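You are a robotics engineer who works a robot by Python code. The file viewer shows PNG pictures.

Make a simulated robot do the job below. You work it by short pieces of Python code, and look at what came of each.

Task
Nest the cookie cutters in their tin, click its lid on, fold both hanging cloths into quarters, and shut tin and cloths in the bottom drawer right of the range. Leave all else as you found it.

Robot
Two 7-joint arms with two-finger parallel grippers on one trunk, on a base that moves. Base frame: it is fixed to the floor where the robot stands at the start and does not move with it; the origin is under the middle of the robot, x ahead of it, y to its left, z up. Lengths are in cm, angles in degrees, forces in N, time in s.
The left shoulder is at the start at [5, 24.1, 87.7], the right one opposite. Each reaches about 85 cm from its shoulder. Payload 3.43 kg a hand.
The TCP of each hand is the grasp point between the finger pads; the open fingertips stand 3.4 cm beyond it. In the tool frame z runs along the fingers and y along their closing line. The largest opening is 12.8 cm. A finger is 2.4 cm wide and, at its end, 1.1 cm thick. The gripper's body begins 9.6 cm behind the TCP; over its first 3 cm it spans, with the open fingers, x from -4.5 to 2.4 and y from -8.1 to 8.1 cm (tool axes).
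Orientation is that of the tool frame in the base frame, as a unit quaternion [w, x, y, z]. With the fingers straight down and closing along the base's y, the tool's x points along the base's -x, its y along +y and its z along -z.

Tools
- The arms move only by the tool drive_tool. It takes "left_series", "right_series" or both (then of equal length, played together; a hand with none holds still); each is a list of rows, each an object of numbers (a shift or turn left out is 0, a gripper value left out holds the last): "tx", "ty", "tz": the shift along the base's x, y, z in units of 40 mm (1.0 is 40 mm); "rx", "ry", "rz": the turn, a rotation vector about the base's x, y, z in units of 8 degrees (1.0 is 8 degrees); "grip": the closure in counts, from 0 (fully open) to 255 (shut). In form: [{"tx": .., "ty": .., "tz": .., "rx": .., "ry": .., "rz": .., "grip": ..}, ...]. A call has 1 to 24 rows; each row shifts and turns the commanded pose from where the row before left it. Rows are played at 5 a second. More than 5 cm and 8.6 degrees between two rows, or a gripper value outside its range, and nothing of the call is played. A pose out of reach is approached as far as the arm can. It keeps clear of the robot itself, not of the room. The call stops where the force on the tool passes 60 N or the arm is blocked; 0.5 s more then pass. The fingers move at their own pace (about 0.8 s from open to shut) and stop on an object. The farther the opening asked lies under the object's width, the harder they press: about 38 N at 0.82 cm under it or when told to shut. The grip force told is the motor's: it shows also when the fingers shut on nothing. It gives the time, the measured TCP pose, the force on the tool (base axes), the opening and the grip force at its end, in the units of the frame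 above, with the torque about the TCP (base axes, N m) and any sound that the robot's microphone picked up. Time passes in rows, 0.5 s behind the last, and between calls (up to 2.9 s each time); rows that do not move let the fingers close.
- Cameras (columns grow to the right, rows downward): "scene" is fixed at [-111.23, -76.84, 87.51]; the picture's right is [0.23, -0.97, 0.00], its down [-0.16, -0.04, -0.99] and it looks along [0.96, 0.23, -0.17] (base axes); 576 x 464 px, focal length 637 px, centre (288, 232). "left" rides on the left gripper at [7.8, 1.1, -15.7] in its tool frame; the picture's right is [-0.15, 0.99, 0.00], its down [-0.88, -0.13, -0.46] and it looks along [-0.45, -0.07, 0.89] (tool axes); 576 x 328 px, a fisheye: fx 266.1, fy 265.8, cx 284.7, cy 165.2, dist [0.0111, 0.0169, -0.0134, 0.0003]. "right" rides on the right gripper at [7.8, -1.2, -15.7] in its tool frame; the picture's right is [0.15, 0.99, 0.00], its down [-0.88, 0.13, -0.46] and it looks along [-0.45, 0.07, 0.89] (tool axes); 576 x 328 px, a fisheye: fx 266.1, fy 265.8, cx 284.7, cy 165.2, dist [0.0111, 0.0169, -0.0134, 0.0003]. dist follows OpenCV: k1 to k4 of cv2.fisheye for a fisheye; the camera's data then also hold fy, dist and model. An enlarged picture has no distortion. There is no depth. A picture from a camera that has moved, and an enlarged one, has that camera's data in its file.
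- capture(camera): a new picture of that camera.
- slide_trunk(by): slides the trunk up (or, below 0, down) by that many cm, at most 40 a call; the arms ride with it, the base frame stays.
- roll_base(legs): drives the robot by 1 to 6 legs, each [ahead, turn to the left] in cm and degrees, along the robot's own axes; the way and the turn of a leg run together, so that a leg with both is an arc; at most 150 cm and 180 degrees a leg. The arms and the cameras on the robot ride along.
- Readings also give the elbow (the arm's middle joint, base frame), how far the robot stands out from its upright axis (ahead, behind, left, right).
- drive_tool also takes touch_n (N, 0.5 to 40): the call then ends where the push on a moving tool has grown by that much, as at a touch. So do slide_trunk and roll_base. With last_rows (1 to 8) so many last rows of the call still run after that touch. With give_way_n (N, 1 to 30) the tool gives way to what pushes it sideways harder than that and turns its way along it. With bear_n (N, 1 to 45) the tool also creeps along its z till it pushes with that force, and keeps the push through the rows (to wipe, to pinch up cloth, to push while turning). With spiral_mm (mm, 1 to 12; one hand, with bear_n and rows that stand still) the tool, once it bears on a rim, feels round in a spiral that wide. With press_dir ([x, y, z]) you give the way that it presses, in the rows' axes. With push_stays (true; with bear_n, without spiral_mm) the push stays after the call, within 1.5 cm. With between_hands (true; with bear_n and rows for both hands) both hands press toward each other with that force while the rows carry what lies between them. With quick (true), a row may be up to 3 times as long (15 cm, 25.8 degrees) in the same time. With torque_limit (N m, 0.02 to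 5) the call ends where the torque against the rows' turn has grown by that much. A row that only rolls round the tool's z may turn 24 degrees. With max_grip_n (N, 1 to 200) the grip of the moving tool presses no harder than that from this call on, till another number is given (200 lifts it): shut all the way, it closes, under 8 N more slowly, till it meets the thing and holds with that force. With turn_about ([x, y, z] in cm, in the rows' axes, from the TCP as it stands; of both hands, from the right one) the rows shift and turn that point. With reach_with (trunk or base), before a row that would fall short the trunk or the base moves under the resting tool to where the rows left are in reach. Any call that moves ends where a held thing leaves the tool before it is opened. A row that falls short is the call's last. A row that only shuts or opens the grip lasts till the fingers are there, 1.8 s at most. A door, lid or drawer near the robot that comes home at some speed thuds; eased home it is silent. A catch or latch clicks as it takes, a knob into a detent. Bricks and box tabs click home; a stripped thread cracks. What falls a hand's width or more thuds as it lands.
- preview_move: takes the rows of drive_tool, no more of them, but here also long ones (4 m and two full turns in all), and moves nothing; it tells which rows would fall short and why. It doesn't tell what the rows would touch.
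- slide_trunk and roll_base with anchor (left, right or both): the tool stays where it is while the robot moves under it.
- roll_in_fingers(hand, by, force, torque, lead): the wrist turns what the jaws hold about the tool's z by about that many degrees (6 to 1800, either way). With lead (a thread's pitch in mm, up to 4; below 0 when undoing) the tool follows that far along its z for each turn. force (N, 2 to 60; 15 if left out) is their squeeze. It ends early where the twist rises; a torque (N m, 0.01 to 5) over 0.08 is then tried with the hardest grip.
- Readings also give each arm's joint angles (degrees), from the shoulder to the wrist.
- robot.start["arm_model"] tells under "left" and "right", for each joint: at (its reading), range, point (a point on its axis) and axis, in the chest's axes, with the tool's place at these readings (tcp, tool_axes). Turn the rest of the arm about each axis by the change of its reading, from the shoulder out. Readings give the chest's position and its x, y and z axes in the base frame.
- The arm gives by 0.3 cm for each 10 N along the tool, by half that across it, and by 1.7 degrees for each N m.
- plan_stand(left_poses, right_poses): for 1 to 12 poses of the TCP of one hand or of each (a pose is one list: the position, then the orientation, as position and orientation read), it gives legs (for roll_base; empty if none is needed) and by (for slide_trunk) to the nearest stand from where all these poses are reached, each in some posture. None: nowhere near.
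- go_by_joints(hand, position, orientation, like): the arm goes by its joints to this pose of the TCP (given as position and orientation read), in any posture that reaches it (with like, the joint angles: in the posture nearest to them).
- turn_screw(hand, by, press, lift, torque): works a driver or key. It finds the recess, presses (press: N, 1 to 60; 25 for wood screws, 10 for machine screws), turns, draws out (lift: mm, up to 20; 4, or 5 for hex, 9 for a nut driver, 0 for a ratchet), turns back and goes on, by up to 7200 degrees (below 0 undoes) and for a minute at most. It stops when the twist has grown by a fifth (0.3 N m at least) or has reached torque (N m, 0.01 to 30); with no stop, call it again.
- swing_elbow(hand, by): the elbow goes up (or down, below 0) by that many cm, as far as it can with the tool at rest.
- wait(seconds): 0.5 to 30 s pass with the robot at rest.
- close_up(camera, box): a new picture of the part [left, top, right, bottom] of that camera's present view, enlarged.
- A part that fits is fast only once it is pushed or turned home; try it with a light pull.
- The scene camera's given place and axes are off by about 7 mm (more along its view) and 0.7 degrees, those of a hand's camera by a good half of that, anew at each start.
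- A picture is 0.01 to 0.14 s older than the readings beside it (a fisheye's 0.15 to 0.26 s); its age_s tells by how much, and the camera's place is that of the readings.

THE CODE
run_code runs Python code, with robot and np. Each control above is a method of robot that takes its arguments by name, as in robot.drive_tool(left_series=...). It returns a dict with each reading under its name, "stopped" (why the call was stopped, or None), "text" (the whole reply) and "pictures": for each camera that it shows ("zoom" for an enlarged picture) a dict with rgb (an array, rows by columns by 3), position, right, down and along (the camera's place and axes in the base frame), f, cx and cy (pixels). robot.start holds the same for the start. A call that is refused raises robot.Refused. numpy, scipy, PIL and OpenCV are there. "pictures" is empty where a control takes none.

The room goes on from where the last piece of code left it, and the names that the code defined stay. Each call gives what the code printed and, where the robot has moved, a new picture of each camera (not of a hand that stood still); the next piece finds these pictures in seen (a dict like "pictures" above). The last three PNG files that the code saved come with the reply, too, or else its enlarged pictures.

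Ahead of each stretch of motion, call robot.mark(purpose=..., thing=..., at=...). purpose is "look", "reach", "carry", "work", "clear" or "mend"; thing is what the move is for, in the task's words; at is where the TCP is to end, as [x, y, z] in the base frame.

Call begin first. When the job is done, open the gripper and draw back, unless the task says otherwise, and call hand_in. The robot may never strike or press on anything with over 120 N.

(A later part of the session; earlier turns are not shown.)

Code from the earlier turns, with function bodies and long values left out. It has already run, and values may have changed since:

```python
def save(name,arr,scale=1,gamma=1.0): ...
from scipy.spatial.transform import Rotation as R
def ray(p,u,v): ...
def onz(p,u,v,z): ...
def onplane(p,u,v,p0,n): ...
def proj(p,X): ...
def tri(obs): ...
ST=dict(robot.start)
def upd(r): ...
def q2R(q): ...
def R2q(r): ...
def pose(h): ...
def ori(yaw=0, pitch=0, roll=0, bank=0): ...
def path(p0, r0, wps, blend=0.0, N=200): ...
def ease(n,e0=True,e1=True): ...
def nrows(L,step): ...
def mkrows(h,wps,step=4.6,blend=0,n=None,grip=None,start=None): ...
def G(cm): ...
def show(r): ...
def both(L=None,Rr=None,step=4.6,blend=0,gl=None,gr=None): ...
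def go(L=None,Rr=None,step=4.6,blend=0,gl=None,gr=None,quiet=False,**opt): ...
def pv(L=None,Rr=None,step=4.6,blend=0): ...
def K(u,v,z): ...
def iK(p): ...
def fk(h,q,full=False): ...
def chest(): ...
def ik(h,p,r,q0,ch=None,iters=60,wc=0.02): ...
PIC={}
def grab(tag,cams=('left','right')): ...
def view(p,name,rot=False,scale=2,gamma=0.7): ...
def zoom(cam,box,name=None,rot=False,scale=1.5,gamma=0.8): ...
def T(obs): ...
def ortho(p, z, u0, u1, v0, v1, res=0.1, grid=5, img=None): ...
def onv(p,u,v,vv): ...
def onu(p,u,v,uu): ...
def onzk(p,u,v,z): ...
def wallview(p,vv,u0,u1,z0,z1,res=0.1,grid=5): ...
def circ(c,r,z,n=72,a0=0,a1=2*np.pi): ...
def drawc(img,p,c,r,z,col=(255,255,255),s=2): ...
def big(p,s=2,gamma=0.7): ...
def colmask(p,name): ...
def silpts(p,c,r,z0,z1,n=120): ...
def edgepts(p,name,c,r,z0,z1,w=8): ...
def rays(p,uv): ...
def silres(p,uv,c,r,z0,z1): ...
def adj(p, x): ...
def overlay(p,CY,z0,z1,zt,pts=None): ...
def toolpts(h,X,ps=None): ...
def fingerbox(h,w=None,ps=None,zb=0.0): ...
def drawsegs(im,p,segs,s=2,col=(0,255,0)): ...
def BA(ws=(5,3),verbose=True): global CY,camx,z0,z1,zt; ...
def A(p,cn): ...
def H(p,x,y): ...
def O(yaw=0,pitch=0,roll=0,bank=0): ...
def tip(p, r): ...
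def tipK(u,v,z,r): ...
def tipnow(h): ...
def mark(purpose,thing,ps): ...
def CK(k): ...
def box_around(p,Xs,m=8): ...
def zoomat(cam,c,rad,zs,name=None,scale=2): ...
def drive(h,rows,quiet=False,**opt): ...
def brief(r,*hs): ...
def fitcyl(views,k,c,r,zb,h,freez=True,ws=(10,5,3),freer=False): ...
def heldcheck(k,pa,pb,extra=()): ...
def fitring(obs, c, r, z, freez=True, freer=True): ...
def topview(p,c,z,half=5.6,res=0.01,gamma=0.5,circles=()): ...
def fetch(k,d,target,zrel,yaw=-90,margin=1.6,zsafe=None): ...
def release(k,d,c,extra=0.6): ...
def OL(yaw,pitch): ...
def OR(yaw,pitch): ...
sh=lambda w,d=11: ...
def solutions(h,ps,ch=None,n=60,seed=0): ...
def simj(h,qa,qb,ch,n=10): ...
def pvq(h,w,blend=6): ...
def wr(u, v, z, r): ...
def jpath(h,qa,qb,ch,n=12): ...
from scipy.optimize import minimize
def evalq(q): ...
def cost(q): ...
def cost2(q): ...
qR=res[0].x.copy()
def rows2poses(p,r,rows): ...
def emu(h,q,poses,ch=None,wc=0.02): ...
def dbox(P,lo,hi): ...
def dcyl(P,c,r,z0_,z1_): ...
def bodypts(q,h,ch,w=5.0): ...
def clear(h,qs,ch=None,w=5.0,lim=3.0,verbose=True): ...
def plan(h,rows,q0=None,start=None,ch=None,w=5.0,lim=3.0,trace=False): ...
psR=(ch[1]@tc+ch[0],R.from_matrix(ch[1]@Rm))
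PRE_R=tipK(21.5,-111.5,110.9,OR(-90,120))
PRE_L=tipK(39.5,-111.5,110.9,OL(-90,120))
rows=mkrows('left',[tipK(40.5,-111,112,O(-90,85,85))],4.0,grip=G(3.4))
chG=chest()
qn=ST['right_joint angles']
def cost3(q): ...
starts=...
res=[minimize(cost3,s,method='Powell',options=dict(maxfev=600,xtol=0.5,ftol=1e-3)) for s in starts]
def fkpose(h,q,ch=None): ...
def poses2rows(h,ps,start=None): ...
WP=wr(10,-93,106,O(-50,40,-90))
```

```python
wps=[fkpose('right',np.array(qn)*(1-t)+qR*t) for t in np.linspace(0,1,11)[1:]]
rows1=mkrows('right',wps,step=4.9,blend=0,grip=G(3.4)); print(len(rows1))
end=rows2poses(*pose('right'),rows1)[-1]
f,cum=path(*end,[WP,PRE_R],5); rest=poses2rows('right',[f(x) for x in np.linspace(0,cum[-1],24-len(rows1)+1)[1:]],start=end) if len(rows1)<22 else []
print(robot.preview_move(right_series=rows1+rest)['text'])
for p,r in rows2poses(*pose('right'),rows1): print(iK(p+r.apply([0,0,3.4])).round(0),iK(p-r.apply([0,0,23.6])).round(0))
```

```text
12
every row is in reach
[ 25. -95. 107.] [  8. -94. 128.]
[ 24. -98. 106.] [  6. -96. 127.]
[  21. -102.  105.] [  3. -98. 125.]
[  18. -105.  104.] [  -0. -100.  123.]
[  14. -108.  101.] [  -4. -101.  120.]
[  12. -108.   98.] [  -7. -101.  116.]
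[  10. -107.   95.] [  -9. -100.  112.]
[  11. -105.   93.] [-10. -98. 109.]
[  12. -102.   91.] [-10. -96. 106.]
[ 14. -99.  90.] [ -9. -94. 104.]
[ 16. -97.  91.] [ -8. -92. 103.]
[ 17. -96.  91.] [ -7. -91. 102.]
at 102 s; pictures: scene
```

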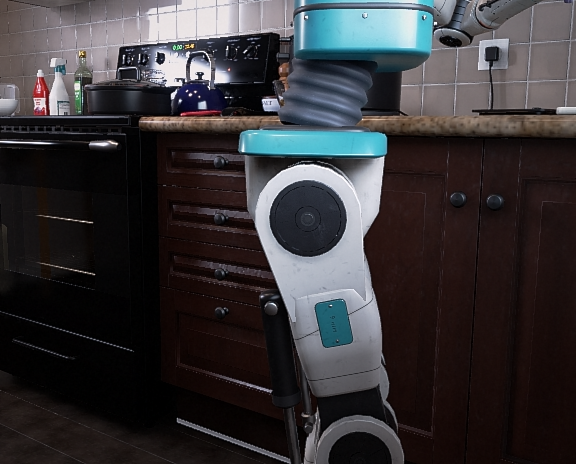

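```python
r=drive('right',rows1); brief(r,'left'); print(ST['chest position'])
rows2=mkrows('right',[WP,PRE_R],4.6,6); print(robot.preview_move(right_series=rows2)['text']); plan('right',rows2)
```

```text
t 105.5 stopped: None {}
  right tip [ 16.91 -95.8   90.71] F [0.5, -1.9, -0.6] T [0.17, -0.16, 0.31] open 3.38 gf 0.0 elb [-36. -88. 109.] j [-21, 65, -29, 139, 11, -16, -54]
   {'stops so far': 1}
t 105.5 stopped: None {}
  left tip [  40.48 -111.01  112.01] F [-0.6, -1.4, 0.0] T [0.0, -0.05, 0.06] open 3.42 gf 0.0 elb [ 59. -60. 111.] j [59, 44, -71, 120, -5, -43, -12]
   {'stops so far': 1}
[-14.06, -59.35, 122.74]
every row is in reach
right 19 rows; max err 0.0 0.0 end q [ 18.   9. -58. 100. -99. -85. -10.] elbow [ -8. -88.  94.]
   right close: {}
at 106 s; pictures: scene, right
```

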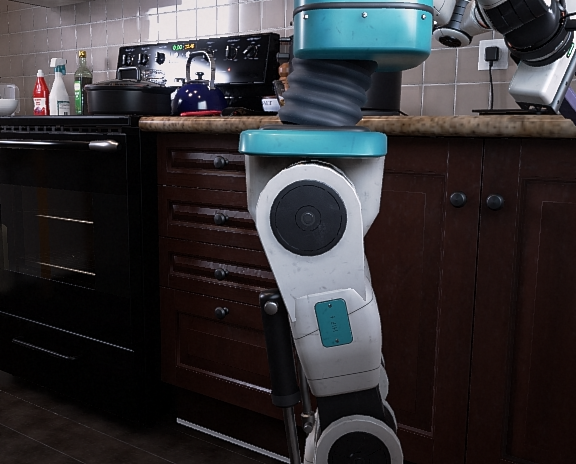

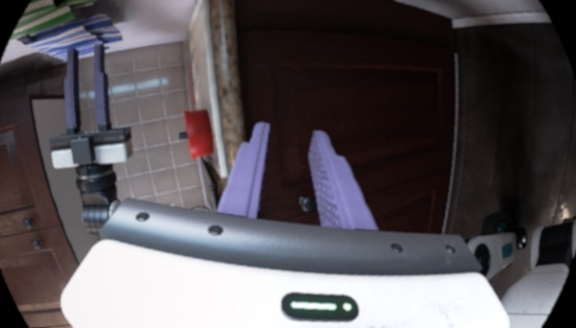

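```python
rowsL=mkrows('left',[PRE_L,tipK(39.5,-119,110.9,OL(-90,120))],4.6,0)
plan('left',rowsL,trace=True,w=3.4)
def swing(h,q,dz,ps=None,ch=None):
    # model of swing_elbow
    ps=ps or pose(h); c,C=ch or chest(); q=np.array(q,float); zs=(C@fk(h,q,True)[2][3]+c)[2]+dz
    for i in range(200):
        t,Rm,pts,axs=fk(h,q,True); J=np.vstack([np.cross(axs,t-pts).T,30*axs.T]); n=np.linalg.svd(J)[2][-1]
        g=(C@(np.cross(axs[:3],pts[3]-pts[:3]).T@n[:3]))[2]; e=zs-(C@pts[3]+c)[2]
        if abs(e)<0.2: break
        q=q+np.degrees(n*np.sign(g*e)*0.01); q=ik(h,*ps,q,(c,C),iters=1,wc=0)[0]
    return q
for dz in(5,9):
    q=swing('left',ST['left_joint angles'],dz); print(q.round(0)); plan('left',rowsL,q,w=3.4)
```

```text
left 8 rows; max err 0.0 0.0 end q [  38.   15.  -56.   76. -116.  -35.   61.] elbow [ 47. -66.  99.]
      [ 55.  43. -69. 120. -13. -41. -10.] [ 58. -60. 109.] [ 40. -84. 113.]
      [ 47.  41. -65. 117. -28. -37.  -4.] [ 57. -59. 106.] [ 40. -84. 110.]
      [ 37.  36. -59. 112. -49. -31.   5.] [ 54. -59. 102.] [ 40. -85. 106.]
      [ 27.  29. -51. 106. -77. -24.  22.] [ 50. -58.  99.] [ 40. -86. 102.]
      [  24.   24.  -48.   98. -109.  -26.   48.] [ 47. -59.  97.] [ 40. -87.  99.]
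      [  30.   21.  -53.   89. -115.  -33.   56.] [ 47. -62.  98.] [ 39. -91.  97.]
      [  35.   17.  -55.   80. -116.  -34.   59.] [ 47. -65.  99.] [ 39. -94.  97.]
      [  38.   15.  -56.   76. -116.  -35.   61.] [ 47. -66.  99.] [ 39. -96.  97.]
   left close: {('upper arm', 'counter'): (0.3, 4), ('elbow', 'counter'): (-1.0, 4), ('elbow', 'cooker'): (1.9, 2), ('forearm', 'counter'): (1.7, 4), ('wrist', 'counter'): (2.7, 7)}
[ 72.  46. -87. 120. -10. -44.   2.]
left 8 rows; max err 0.0 0.0 end q [ 51.  20. -77.  76. -95. -47.  55.] elbow [ 50. -68. 104.]
   left close: {('forearm', 'counter'): (1.9, 7), ('wrist', 'counter'): (2.7, 7)}
[  84.   45. -100.  120.  -13.  -46.   14.]
left 8 rows; max err 0.0 0.0 end q [ 60.  21. -92.  76. -84. -57.  56.] elbow [ 52. -70. 108.]
   left close: {('forearm', 'counter'): (1.9, 7), ('wrist', 'counter'): (2.7, 7)}
at 106 s; pictures: none, as the robot has not moved
```

```python
mark('reach','green cloth',tipK(39.5,-119,112.4,OL(-90,120)))
r=upd(robot.swing_elbow(hand='left',by=7)); brief(r,'left')
kw=both([PRE_L],[WP,PRE_R],4.6,6)
qL,_=plan('left',kw['left_series'],w=3.4); plan('right',kw['right_series'],w=3.4)
tx=robot.preview_move(**kw)['text']; print(tx)
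if 'every row' in tx and not clear('left',[qL],lim=1.5):
    r=upd(robot.drive_tool(**kw)); brief(r)
```

```text
t 106.7 stopped: None {}
  left tip [  40.5  -111.01  111.98] F [-1.8, -1.1, 0.5] T [0.1, -0.22, 0.24] open 3.42 gf 0.2 elb [ 60. -62. 118.] j [78, 46, -93, 120, -12, -45, 8]
   {'stops so far': 1}
left 19 rows; max err 0.0 0.0 end q [ 52.  33. -88.  95. -86. -57.  47.] elbow [ 55. -64. 106.]
   left close: {('forearm', 'counter'): (1.9, 18), ('wrist', 'counter'): (2.7, 18)}
right 19 rows; max err 0.0 0.0 end q [ 18.   9. -58. 100. -99. -85. -10.] elbow [ -8. -88.  94.]
   right close: {}
every row is in reach
   left close: {}
t 110.9 stopped: None {}
  left tip [  39.54 -111.39  110.94] F [-1.3, -2.5, 0.8] T [0.2, 0.15, -0.04] open 3.42 gf 0.0 elb [ 55. -64. 106.] j [53, 33, -89, 95, -86, -57, 48]
  right tip [  21.53 -111.45  110.97] F [-2.3, -3.6, -0.9] T [-0.61, 0.34, 0.26] open 3.38 gf 0.1 elb [ -8. -88.  94.] j [18, 10, -59, 100, -99, -86, -10]
   {'stops so far': 1}
at 111 s; pictures: scene, right, left
```

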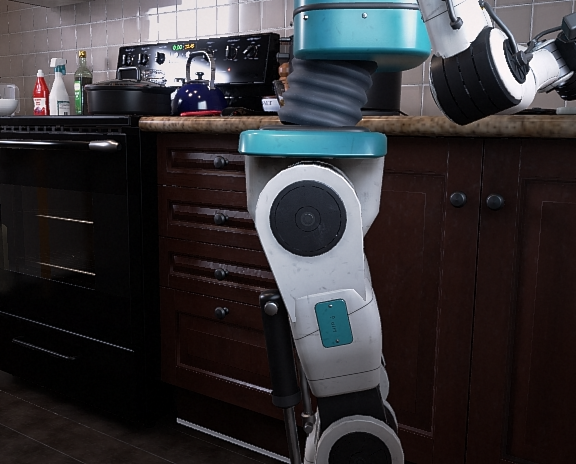

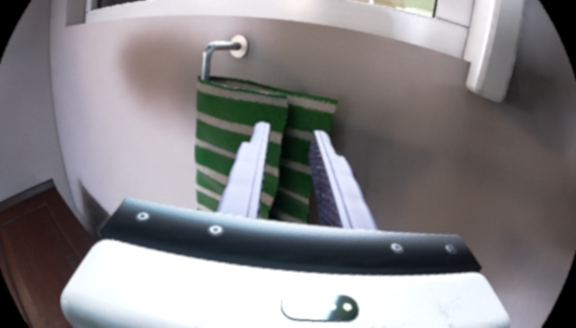

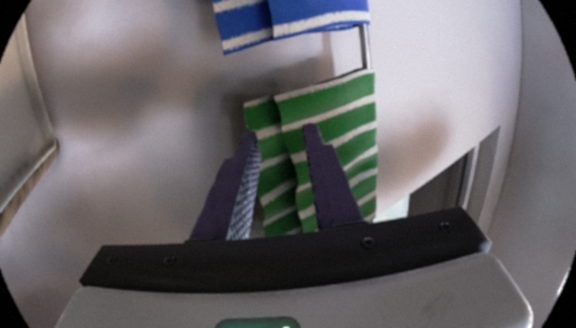

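```python
PIC['13L']=zoom('left',[220,70,380,240],'a.png',False,2,0.6)
PIC['13R']=zoom('right',[190,70,360,230],'b.png',False,2,0.5)
PIC['13L2']=zoom('left',[200,0,390,120],'c.png',False,2,0.6)
```

```text
at 111 s; pictures: a.png, b.png, c.png
```

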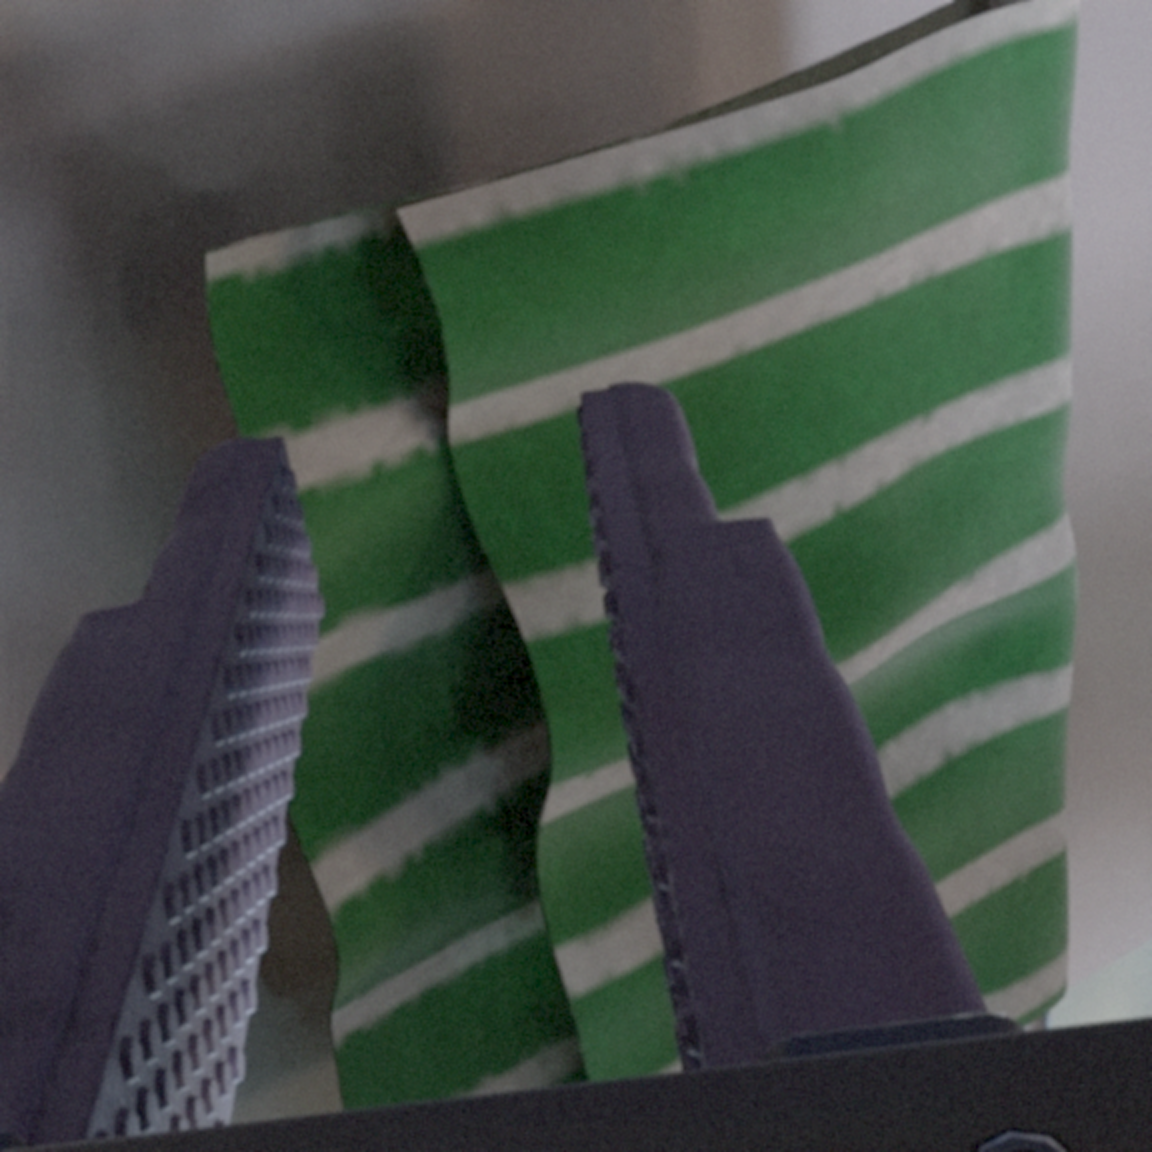

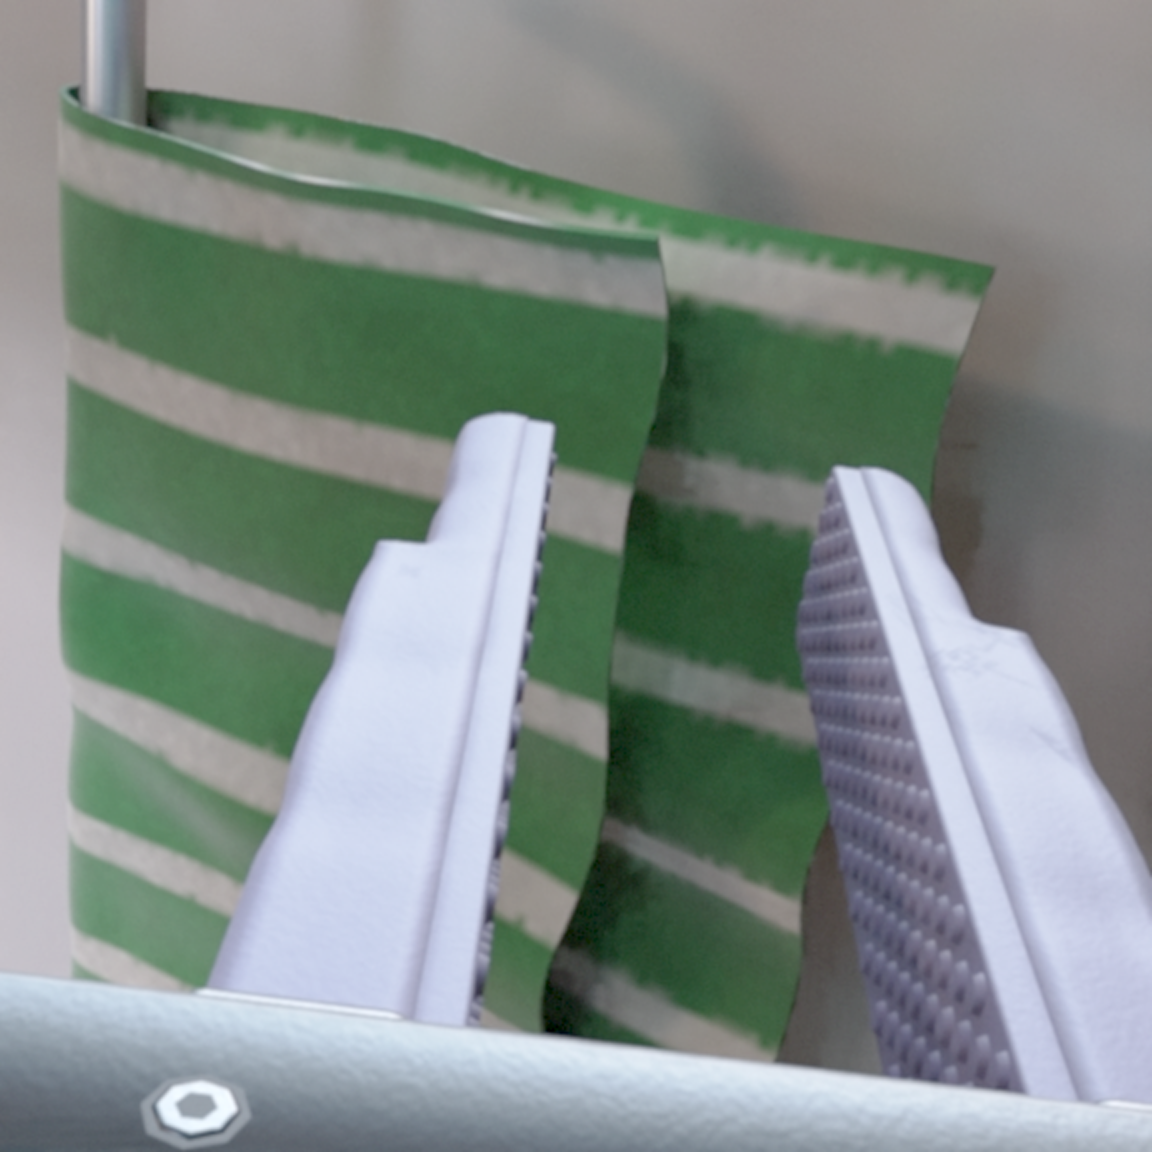

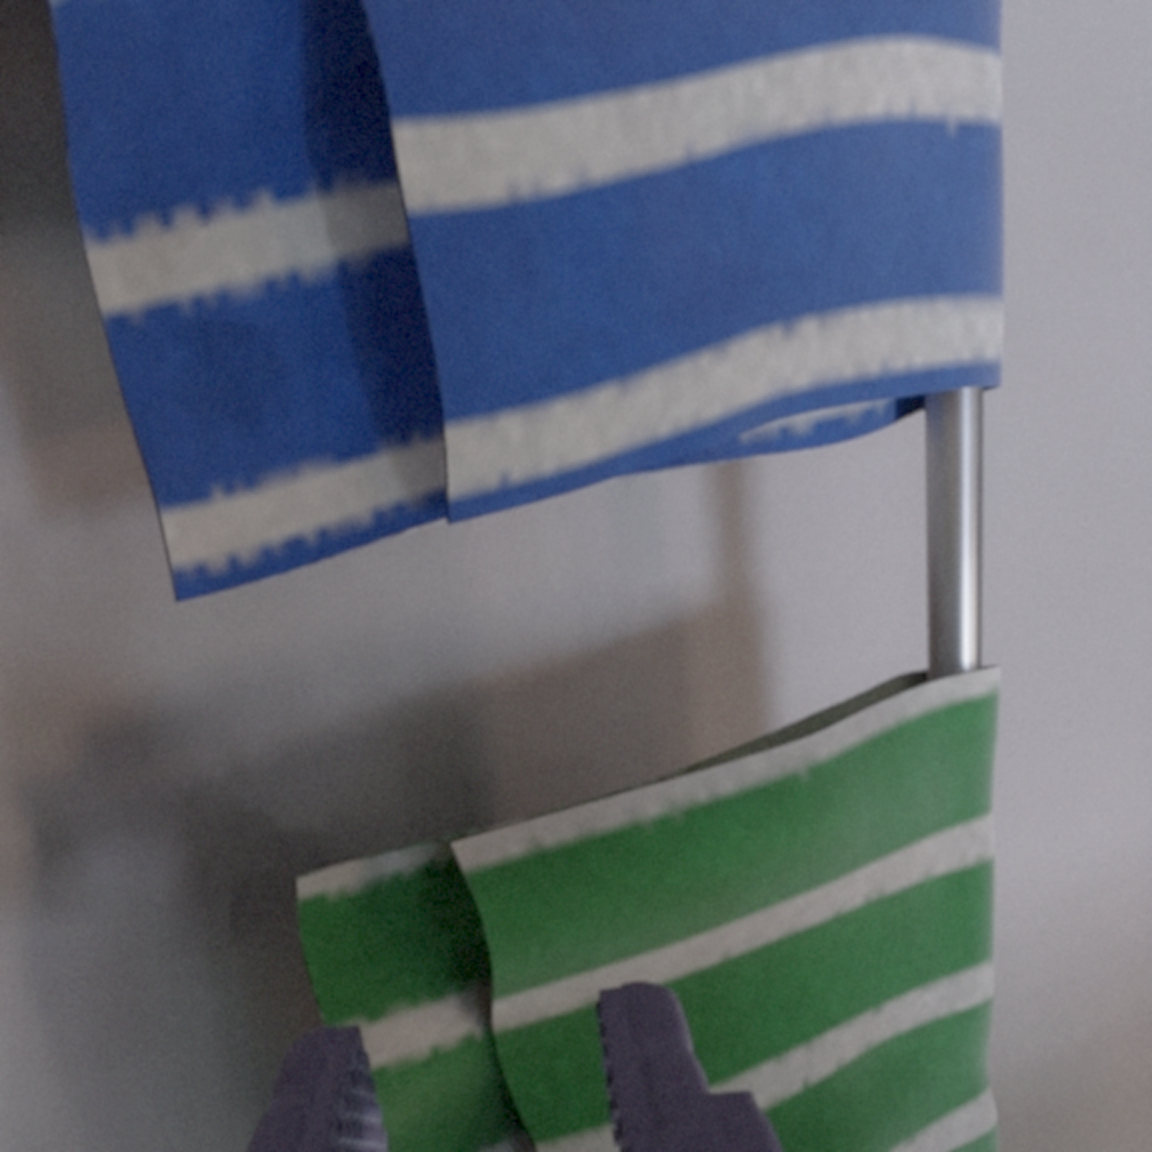

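```python
a=A(PIC['13L'],'L');b=A(PIC['13R'],'R');c=A(PIC['13L2'],'L')
print('back S4',T([H(a,323,885),H(b,801,915)]))
print('front S4',T([H(a,545,805),H(b,570,920)]))
print('front S3',T([H(a,563,972),H(b,607,732)]))
print('front S5',T([H(a,515,613),H(b,542,1040)]))
print('top S4',T([H(a,1072,540),H(b,70,685)]))
for v in(-117.2,-117.7,-118.2,-118.7):
    print(v,'S7',onv(a,205/2,255/2,v),'mid76',onv(a,235/2,425/2,v),'S1',onv(b,994/2,267/2,v),'mid12',onv(b,935/2,470/2,v),'S3',onv(a,335/2,1025/2,v))
for v in(-115.5,-116,-116.5):
    print(v,'fS7',onv(a,397/2,210/2,v),'fS6',onv(a,448/2,425/2,v),'fS1',onv(b,658/2,238/2,v),'fS2',onv(b,625/2,520/2,v))
```

```text
back S4 (array([  30.51, -117.78,  110.25]), [0.0, 0.0])
front S4 (array([  31.41, -115.91,  113.89]), [0.0, 0.0])
front S3 (array([  27.59, -116.19,  113.88]), [0.03, 0.03])
front S5 (array([  34.81, -116.5 ,  114.3 ]), [0.08, 0.08])
top S4 (array([  31.77, -116.11,  126.88]), [0.03, 0.03])
-117.2 S7 [  41.78 -117.2   110.55] mid76 [  39.23 -117.2   110.4 ] S1 [  18.51 -117.2   109.47] mid12 [  21.65 -117.2   109.61] S3 [  28.02 -117.2   109.67]
-117.7 S7 [  41.67 -117.7   110.72] mid76 [  39.06 -117.7   110.57] S1 [  18.61 -117.7   109.63] mid12 [  21.81 -117.7   109.76] S3 [  27.61 -117.7   109.82]
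-118.2 S7 [  41.56 -118.2   110.9 ] mid76 [  38.89 -118.2   110.75] S1 [  18.71 -118.2   109.78] mid12 [  21.98 -118.2   109.92] S3 [  27.19 -118.2   109.98]
-118.7 S7 [  41.44 -118.7   111.07] mid76 [  38.72 -118.7   110.92] S1 [  18.81 -118.7   109.93] mid12 [  22.15 -118.7   110.08] S3 [  26.78 -118.7   110.14]
-115.5 fS7 [  42.04 -115.5   112.87] fS6 [  38.76 -115.5   113.09] fS1 [  19.02 -115.5   114.01] fS2 [  23.43 -115.5   113.83]
-116 fS7 [  41.93 -116.    113.11] fS6 [  38.57 -116.    113.33] fS1 [  19.13 -116.    114.28] fS2 [  23.65 -116.    114.09]
-116.5 fS7 [  41.81 -116.5   113.36] fS6 [  38.38 -116.5   113.58] fS1 [  19.25 -116.5   114.55] fS2 [  23.87 -116.5   114.36]
at 111 s; pictures: none, as the robot has not moved
```

```python
RL=OL(-90,120);RR=OR(-90,120)
def two(Lw,Rw,step,blend=0,gl=None,gr=None,check=True,w=1.0,**opt):
    kw=both(Lw,Rw,step,blend,gl,gr)
    if check:
        for h in('left','right'):
            if h+'_series' in kw: plan(h,kw[h+'_series'],w=w,lim=1.5)
    r=upd(robot.drive_tool(**kw,**opt)); brief(r); return r
mark('reach','green cloth',tipK(39.5,-118.5,112.8,RL))
Lw=[tipK(39.5,-114,111.3,RL),tipK(39.5,-118.45,111.3,RL),tipK(39.5,-118.45,112.75,RL)]
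Rw=[tipK(20.8,-114,110.65,RR),tipK(20.8,-118.9,110.65,RR),tipK(20.8,-118.9,112.2,RR)]
two(Lw,Rw,1.2,0.5,w=3.4)
PIC['14L']=zoom('left',[225,85,345,195],'a.png',False,2,0.55)
PIC['14R']=zoom('right',[230,80,350,190],'b.png',False,2,0.55)
```

```text
left 10 rows; max err 0.0 0.0 end q [ 58.  23. -87.  81. -85. -52.  52.] elbow [ 52. -69. 107.]
   left close: {}
right 10 rows; max err 0.0 0.0 end q [ 23.  13. -52.  96. -92. -79.  -6.] elbow [ -9. -91.  95.]
   right close: {}
t 113.3 stopped: None {}
  left tip [  39.46 -118.54  112.72] F [-1.1, -2.5, -0.6] T [-0.18, 0.3, 0.07] open 3.42 gf 0.0 elb [ 52. -69. 107.] j [58, 23, -88, 80, -84, -53, 52]
  right tip [  20.8  -118.96  112.1 ] F [-1.7, -4.3, -1.2] T [-0.82, 0.3, 0.03] open 3.38 gf 0.2 elb [ -9. -92.  95.] j [24, 14, -53, 96, -91, -80, -6]
   {'stops so far': 1}
at 113 s; pictures: scene, right, left, a.png, b.png
```

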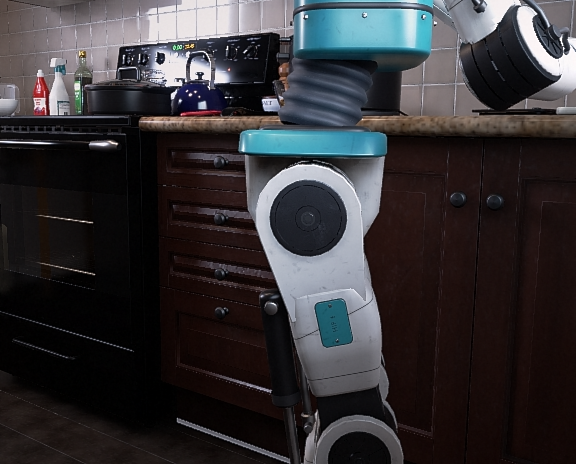

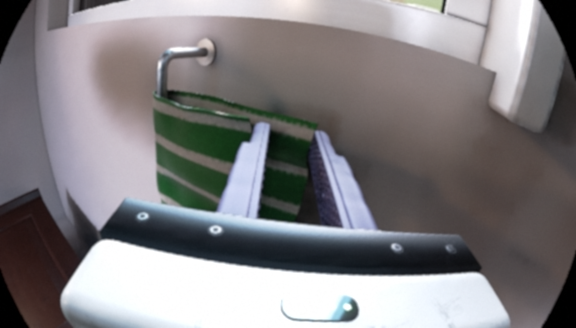

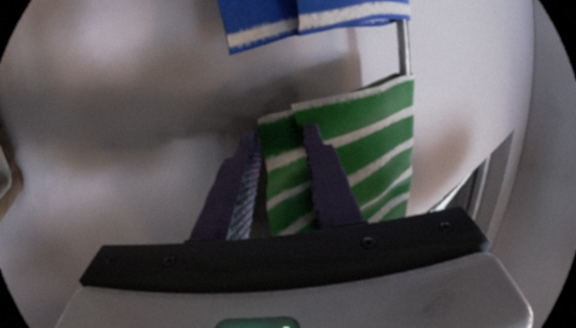

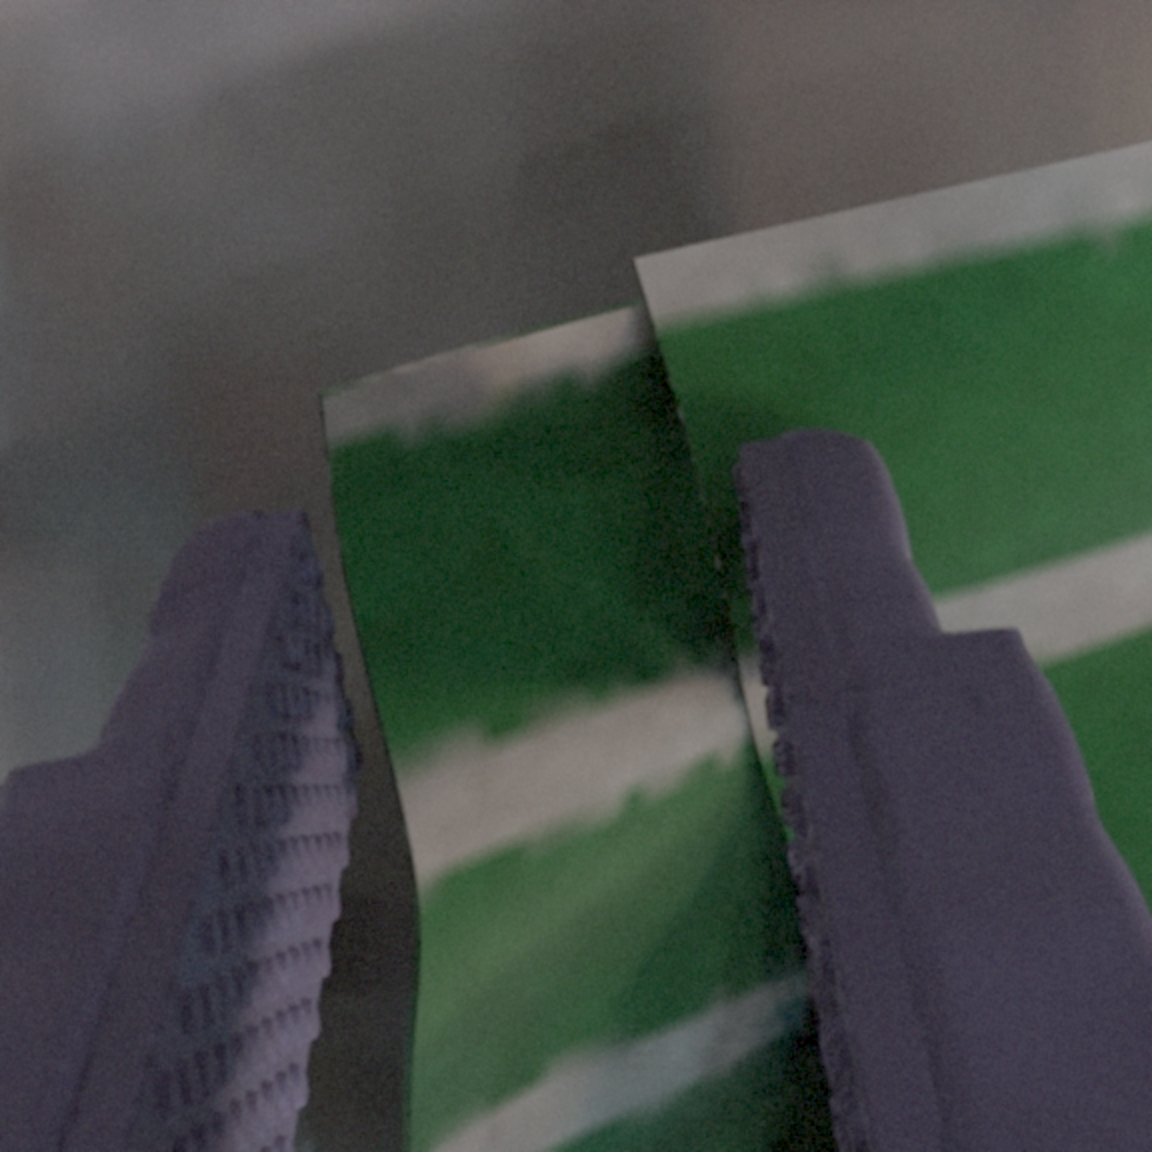

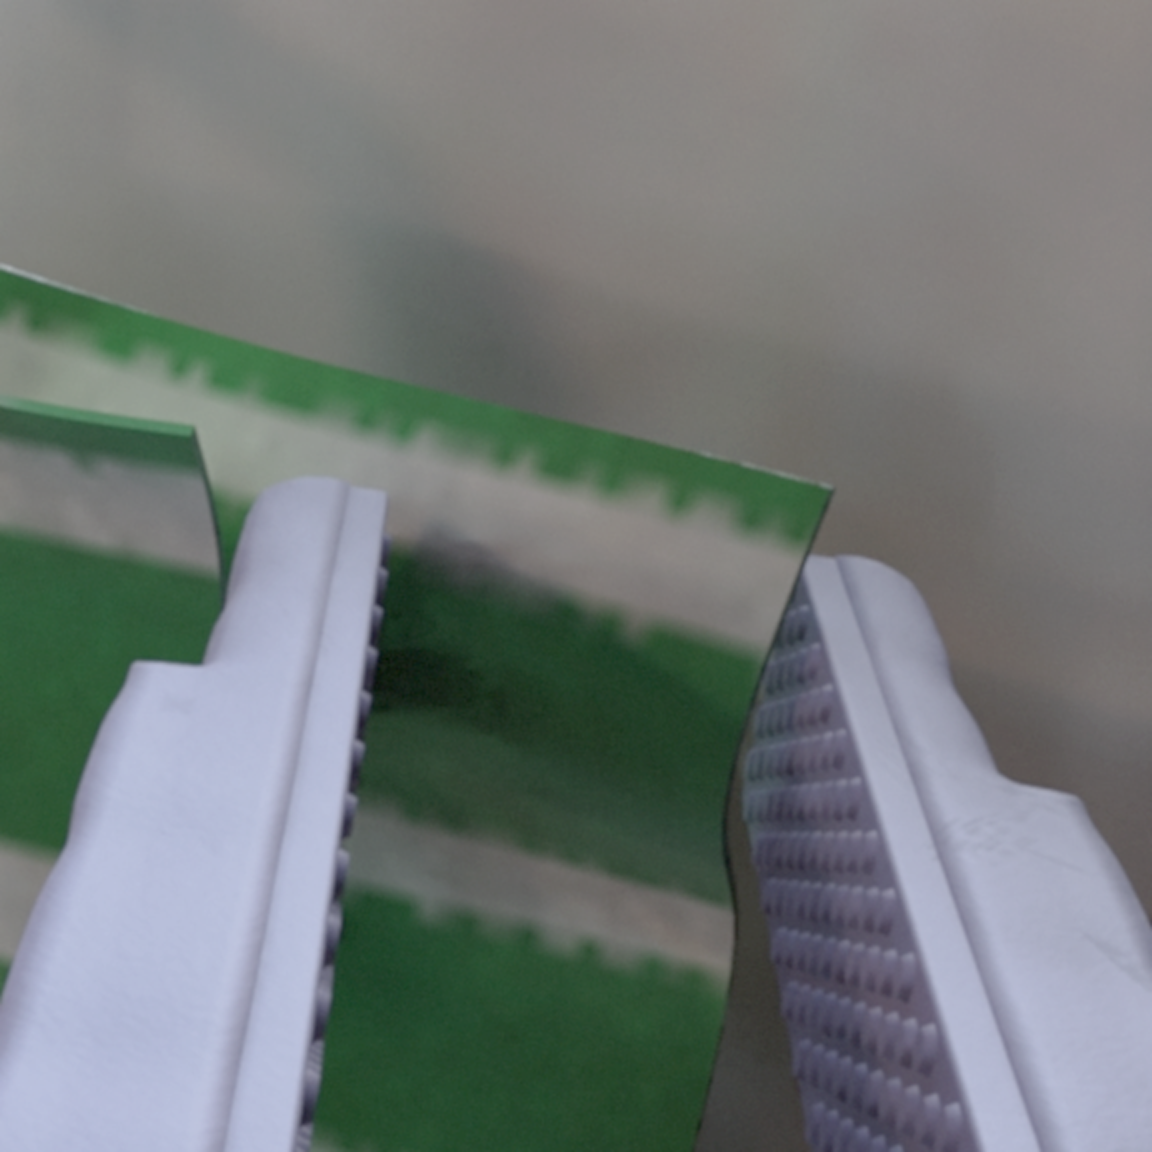

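```python
a=A(PIC['14L'],'L');b=A(PIC['14R'],'R')
def intool(h,Xk):
    p,r=pose(h); return r.inv().apply(K(*Xk)-p)-np.array([0,0,3.4])
def along(h,p,x,y,us):
    for uu in us:
        X=onu(p,x/2-.25,y/2-.25,uu); print('   ',X,'tool(rel. tip)',intool(h,X))
print('R corner');along('right',b,832,488,(18.4,18.6,18.8))
print('R S1 edge');along('right',b,765,660,(19.8,20.0,20.2))
print('R S2');along('right',b,732,940,(22.6,22.9,23.2))
print('L corner');along('left',a,321,396,(41.9,41.7,41.5))
print('L S6');along('left',a,403,830,(38.6,38.3,38.0))
print('L front corner');along('left',a,635,260,(42.0,41.8,41.6))
# earlier, unmoved places
a0=A(PIC['13L'],'L');b0=A(PIC['13R'],'R')
print('before S1 edge',onv(b0,957/2,355/2,-117.9))
print('corner R two-view',T([H(b0,994,267),H(b,832,488)]),'L',T([H(a0,205,255),H(a,321,396)]))
print('S4 now',T([(A(seen['left'],'L'),272,231),(A(seen['right'],'R'),297,205)]))
```

```text
R corner
    [  18.4  -117.91  109.61] tool(rel. tip) [ 2.4   1.63 -2.16]
    [  18.6  -118.53  109.84] tool(rel. tip) [ 2.2   1.74 -1.5 ]
    [  18.8  -119.16  110.07] tool(rel. tip) [ 2.    1.85 -0.85]
R S1 edge
    [  19.8  -117.69  109.77] tool(rel. tip) [ 1.    1.38 -2.27]
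    [  20.   -118.18  109.95] tool(rel. tip) [ 0.8   1.47 -1.75]
    [  20.2  -118.67  110.14] tool(rel. tip) [ 0.6   1.55 -1.23]
R S2
    [  22.6  -118.41  109.8 ] tool(rel. tip) [-1.8   1.71 -1.63]
    [  22.9  -118.96  110.  ] tool(rel. tip) [-2.1   1.81 -1.06]
    [  23.2 -119.5  110.2] tool(rel. tip) [-2.4   1.91 -0.49]
L corner
    [  41.9  -117.72  110.73] tool(rel. tip) [ 2.44 -1.31 -1.7 ]
    [  41.7  -118.37  110.99] tool(rel. tip) [ 2.24 -1.41 -1.01]
    [  41.5  -119.02  111.24] tool(rel. tip) [ 2.04 -1.52 -0.32]
L S6
    [  38.6  -117.14  110.42] tool(rel. tip) [-0.86 -1.28 -2.36]
    [  38.3  -117.71  110.64] tool(rel. tip) [-1.16 -1.38 -1.76]
    [  38.   -118.28  110.86] tool(rel. tip) [-1.46 -1.47 -1.16]
L front corner
    [  42.   -118.34  113.86] tool(rel. tip) [2.54 1.09 0.41]
    [  41.8  -119.03  114.25] tool(rel. tip) [2.34 1.08 1.19]
    [  41.6  -119.72  114.64] tool(rel. tip) [2.14 1.07 1.98]
before S1 edge [  20.05 -117.9   109.92]
corner R two-view (array([  19.05, -119.94,  110.34]), [0.02, 0.02]) L (array([  40.76, -121.55,  112.15]), [0.09, 0.09])
S4 now (array([  28.51, -122.02,  111.43]), [0.05, 0.05])
at 113 s; pictures: none, as the robot has not moved
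```

```python
mark('work','green cloth',pose('left'))
def grip2(gl,gr,n=0,dz=(0,0),**opt):
    L=[{'grip':gl}];Rr=[{'grip':gr}]
    r=upd(robot.drive_tool(left_series=L,right_series=Rr,**opt)); brief(r); return r
L=[{'grip':G(2.4),'tz':0.0},{'grip':G(1.5),'tz':-0.05},{'grip':255,'tz':-0.05},{'tx':0},{'tx':0},{'grip':255}]
Rr=[{'grip':G(2.4)},{'grip':G(1.5)},{'grip':255},{'tx':0},{'tx':0},{'grip':255}]
r=upd(robot.drive_tool(left_series=L,right_series=Rr,max_grip_n=25)); brief(r)
PIC['15L']=zoom('left',[225,85,345,195],'a.png',False,2,0.55)
PIC['15R']=zoom('right',[230,80,350,190],'b.png',False,2,0.55)
```

```text
t 115.8 stopped: None {}
  left tip [  39.49 -118.55  112.33] F [0.1, -0.3, -1.2] T [-0.15, 0.29, 0.09] open 1.08 gf 23.4 elb [ 52. -69. 107.] j [58, 23, -88, 80, -85, -53, 53]
  right tip [  20.81 -118.96  112.1 ] F [-1.6, -4.2, -1.2] T [-0.83, 0.3, 0.03] open 0.22 gf 23.2 elb [ -9. -92.  95.] j [24, 14, -53, 96, -91, -80, -6]
   {'left_mean force': [0.13, -0.28, -1.22], 'right_mean force': [-1.68, -4.25, -1.18], 'stops so far': 1}
at 117 s; pictures: scene, right, left, a.png, b.png
```

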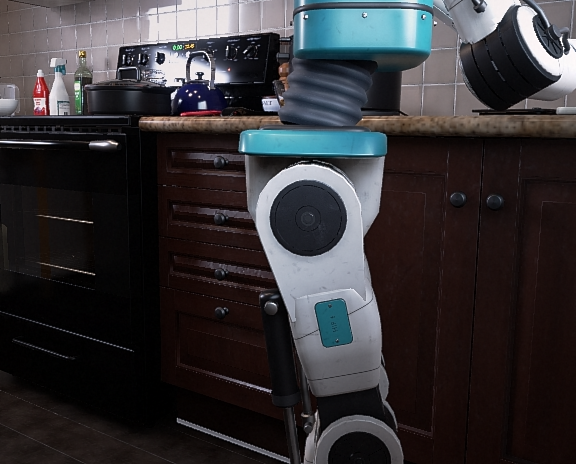

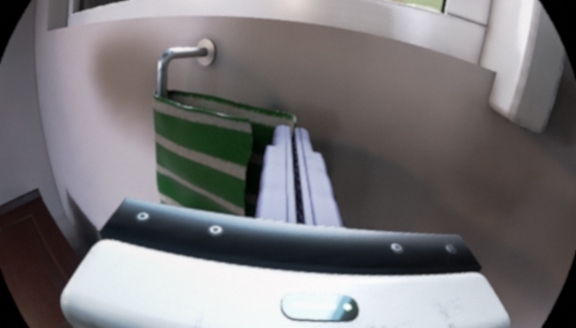

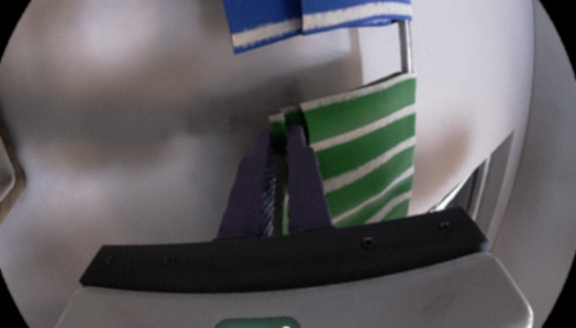

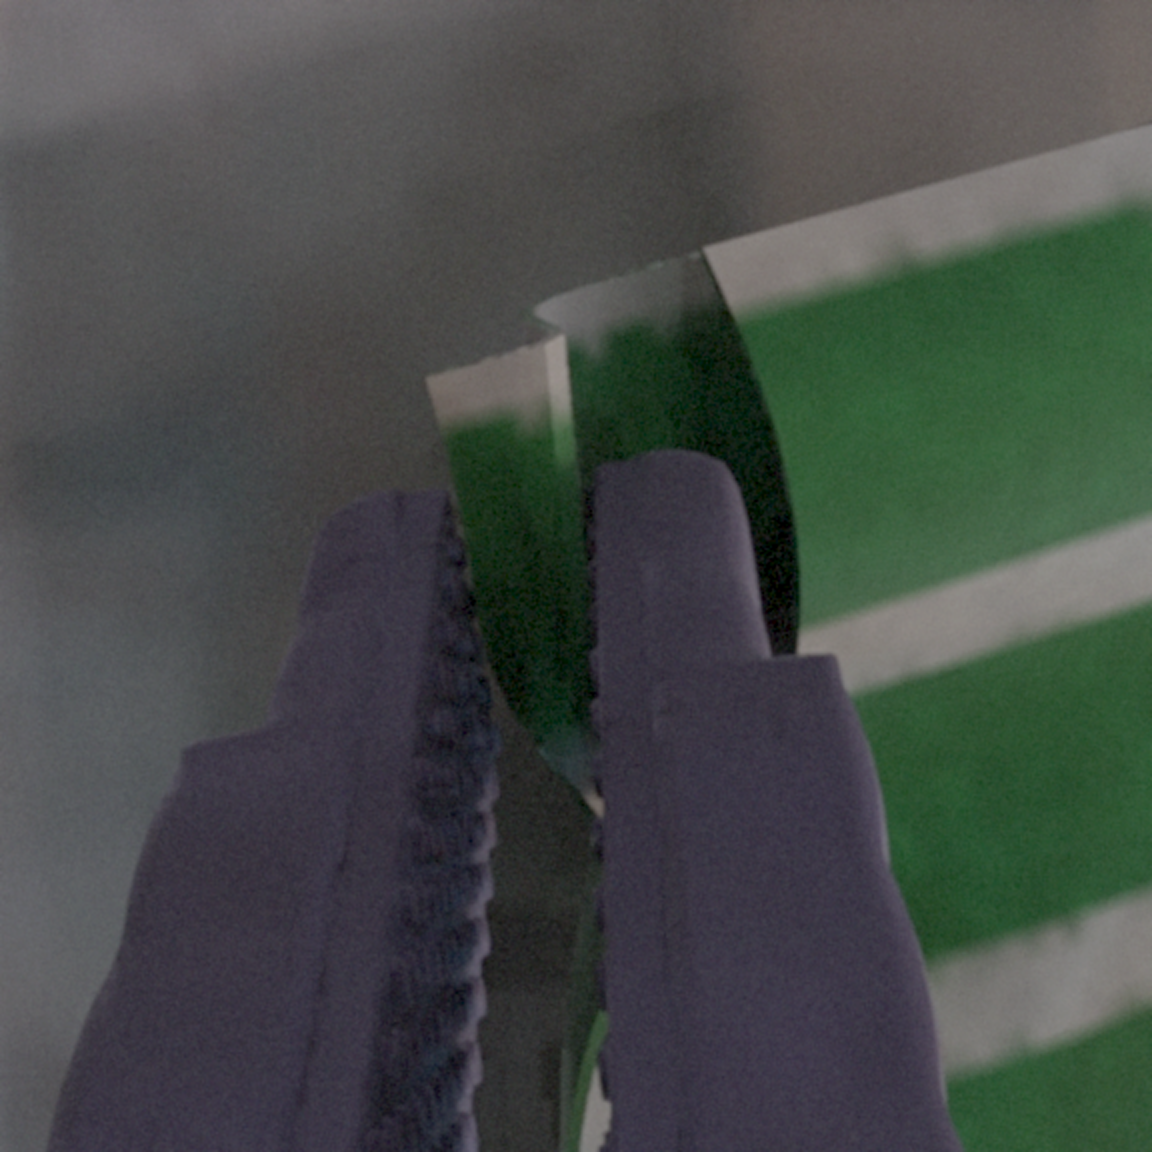

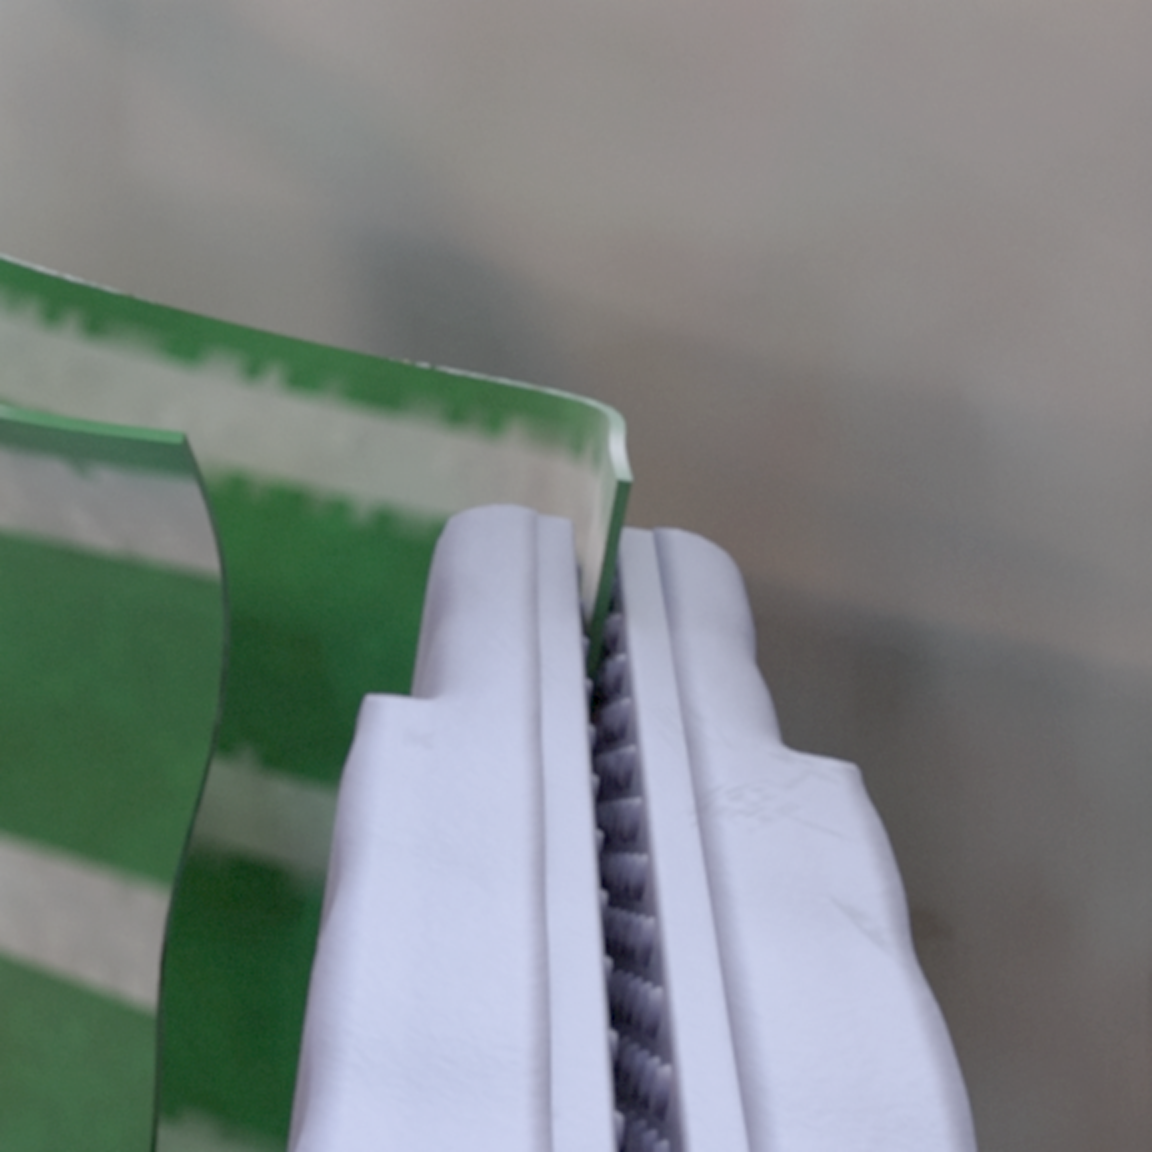

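```python
def pair(uc,vc,z,yaw,pitch,d=18.7,dz=0.0):
    ax=np.array([-np.sin(np.radians(yaw)),np.cos(np.radians(yaw))])*d/2
    return tipK(uc+ax[0],vc+ax[1],z+dz/2,OL(yaw,pitch)),tipK(uc-ax[0],vc-ax[1],z-dz/2,OR(yaw,pitch))
def unzip(ps): return [p[0] for p in ps],[p[1] for p in ps]
seq=[pair(30,-114.5,109.5,-90,108),pair(29.3,-108.5,107,-89,80),pair(28.3,-100,103,-86,42)]
Lw,Rw=unzip(seq); kw=both(Lw,Rw,3.0,3)
qL,sL=plan('left',kw['left_series'],w=1,trace=True); qR_,sR=plan('right',kw['right_series'],w=1,trace=True)
print(robot.preview_move(**kw)['text'])
```

```text
left 17 rows; max err 0.0 0.0 end q [ 93.  44. -93. 131.  53. -69. -21.] elbow [ 60. -63. 124.]
      [ 58.  25. -87.  84. -82. -52.  50.] [ 53. -68. 107.] [ 39. -94.  99.]
      [ 57.  29. -87.  91. -77. -49.  43.] [ 54. -67. 107.] [ 39. -92. 100.]
      [ 56.  33. -86.  98. -69. -46.  35.] [ 56. -65. 108.] [ 39. -89. 101.]
      [ 56.  36. -86. 104. -59. -45.  27.] [ 57. -63. 108.] [ 39. -87. 103.]
      [ 58.  39. -87. 110. -48. -45.  19.] [ 57. -63. 110.] [ 39. -86. 105.]
      [ 61.  41. -88. 115. -38. -46.  12.] [ 58. -62. 111.] [ 39. -84. 107.]
      [ 65.  43. -90. 119. -27. -48.   6.] [ 59. -62. 112.] [ 39. -83. 109.]
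      [ 68.  45. -91. 123. -17. -50.   1.] [ 60. -61. 114.] [ 38. -82. 111.]
      [ 72.  46. -92. 126.  -8. -52.  -3.] [ 60. -61. 116.] [ 38. -82. 112.]
      [ 76.  46. -93. 128.   2. -55.  -7.] [ 60. -61. 117.] [ 38. -81. 114.]
      [ 79.  47. -94. 130.  11. -57. -10.] [ 61. -62. 118.] [ 38. -81. 116.]
      [ 83.  47. -94. 131.  20. -60. -12.] [ 61. -62. 120.] [ 37. -80. 117.]
      [ 86.  46. -94. 132.  28. -62. -15.] [ 61. -62. 121.] [ 37. -80. 119.]
      [ 89.  46. -94. 132.  37. -64. -17.] [ 61. -62. 122.] [ 37. -81. 120.]
      [ 91.  45. -93. 132.  45. -67. -19.] [ 61. -63. 123.] [ 37. -81. 122.]
      [ 93.  44. -93. 131.  50. -69. -21.] [ 60. -63. 124.] [ 36. -81. 123.]
      [ 93.  44. -93. 131.  53. -69. -21.] [ 60. -63. 124.] [ 36. -81. 123.]
   left close: {}
right 17 rows; max err 2.9 8.3 end q [  10.  -22.  -43.  131.  -64. -114.  -70.] elbow [  4. -76.  95.]
      [ 23.  13. -53.  98. -90. -81.  -8.] [ -9. -91.  95.] [ 21. -94.  99.]
      [ 20.  11. -53. 102. -89. -82. -12.] [ -9. -89.  94.] [ 21. -92. 100.]
      [ 18.   9. -54. 106. -86. -83. -17.] [ -8. -88.  94.] [ 21. -89. 101.]
      [ 15.   7. -53. 110. -84. -84. -22.] [ -8. -86.  93.] [ 20. -87. 103.]
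      [ 14.   5. -53. 113. -81. -85. -27.] [ -7. -85.  93.] [ 20. -86. 105.]
      [ 12.   2. -53. 117. -79. -87. -32.] [ -7. -83.  93.] [ 20. -85. 107.]
      [ 11.  -0. -52. 119. -76. -89. -36.] [ -6. -82.  93.] [ 20. -83. 109.]
      [ 10.  -3. -52. 122. -74. -91. -41.] [ -4. -81.  93.] [ 20. -83. 111.]
      [  9.  -7. -51. 124. -73. -94. -45.] [ -3. -80.  93.] [ 19. -82. 112.]
      [  8. -10. -51. 126. -71. -97. -49.] [ -2. -78.  93.] [ 19. -81. 114.]
      [   8.  -13.  -50.  127.  -69. -100.  -53.] [ -1. -77.  93.] [ 19. -81. 116.]
      [   8.  -16.  -49.  129.  -68. -103.  -57.] [  1. -76.  94.] [ 19. -81. 117.]
      [   8.  -19.  -48.  130.  -67. -106.  -61.] [  2. -75.  94.] [ 18. -81. 119.]
      [   8.  -22.  -47.  130.  -66. -110.  -64.] [  3. -75.  95.] [ 18. -82. 120.]
      [  10.  -22.  -45.  131.  -64. -114.  -66.] [  4. -76.  95.] [ 18. -82. 121.]
      [  10.  -22.  -44.  131.  -64. -114.  -69.] [  4. -76.  95.] [ 18. -83. 121.]
      [  10.  -22.  -43.  131.  -64. -114.  -70.] [  4. -76.  95.] [ 18. -83. 121.]
   right close: {}
right hand would fall short: row 13, 14, 15, 16, 17 (row 13: the arm would meet the robot's body; short by 1.0 cm and 5.0 degrees; another posture of the arm reaches the last pose; with reach_with the robot looks for a place from which the rows are in reach)
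at 117 s; pictures: scene
```

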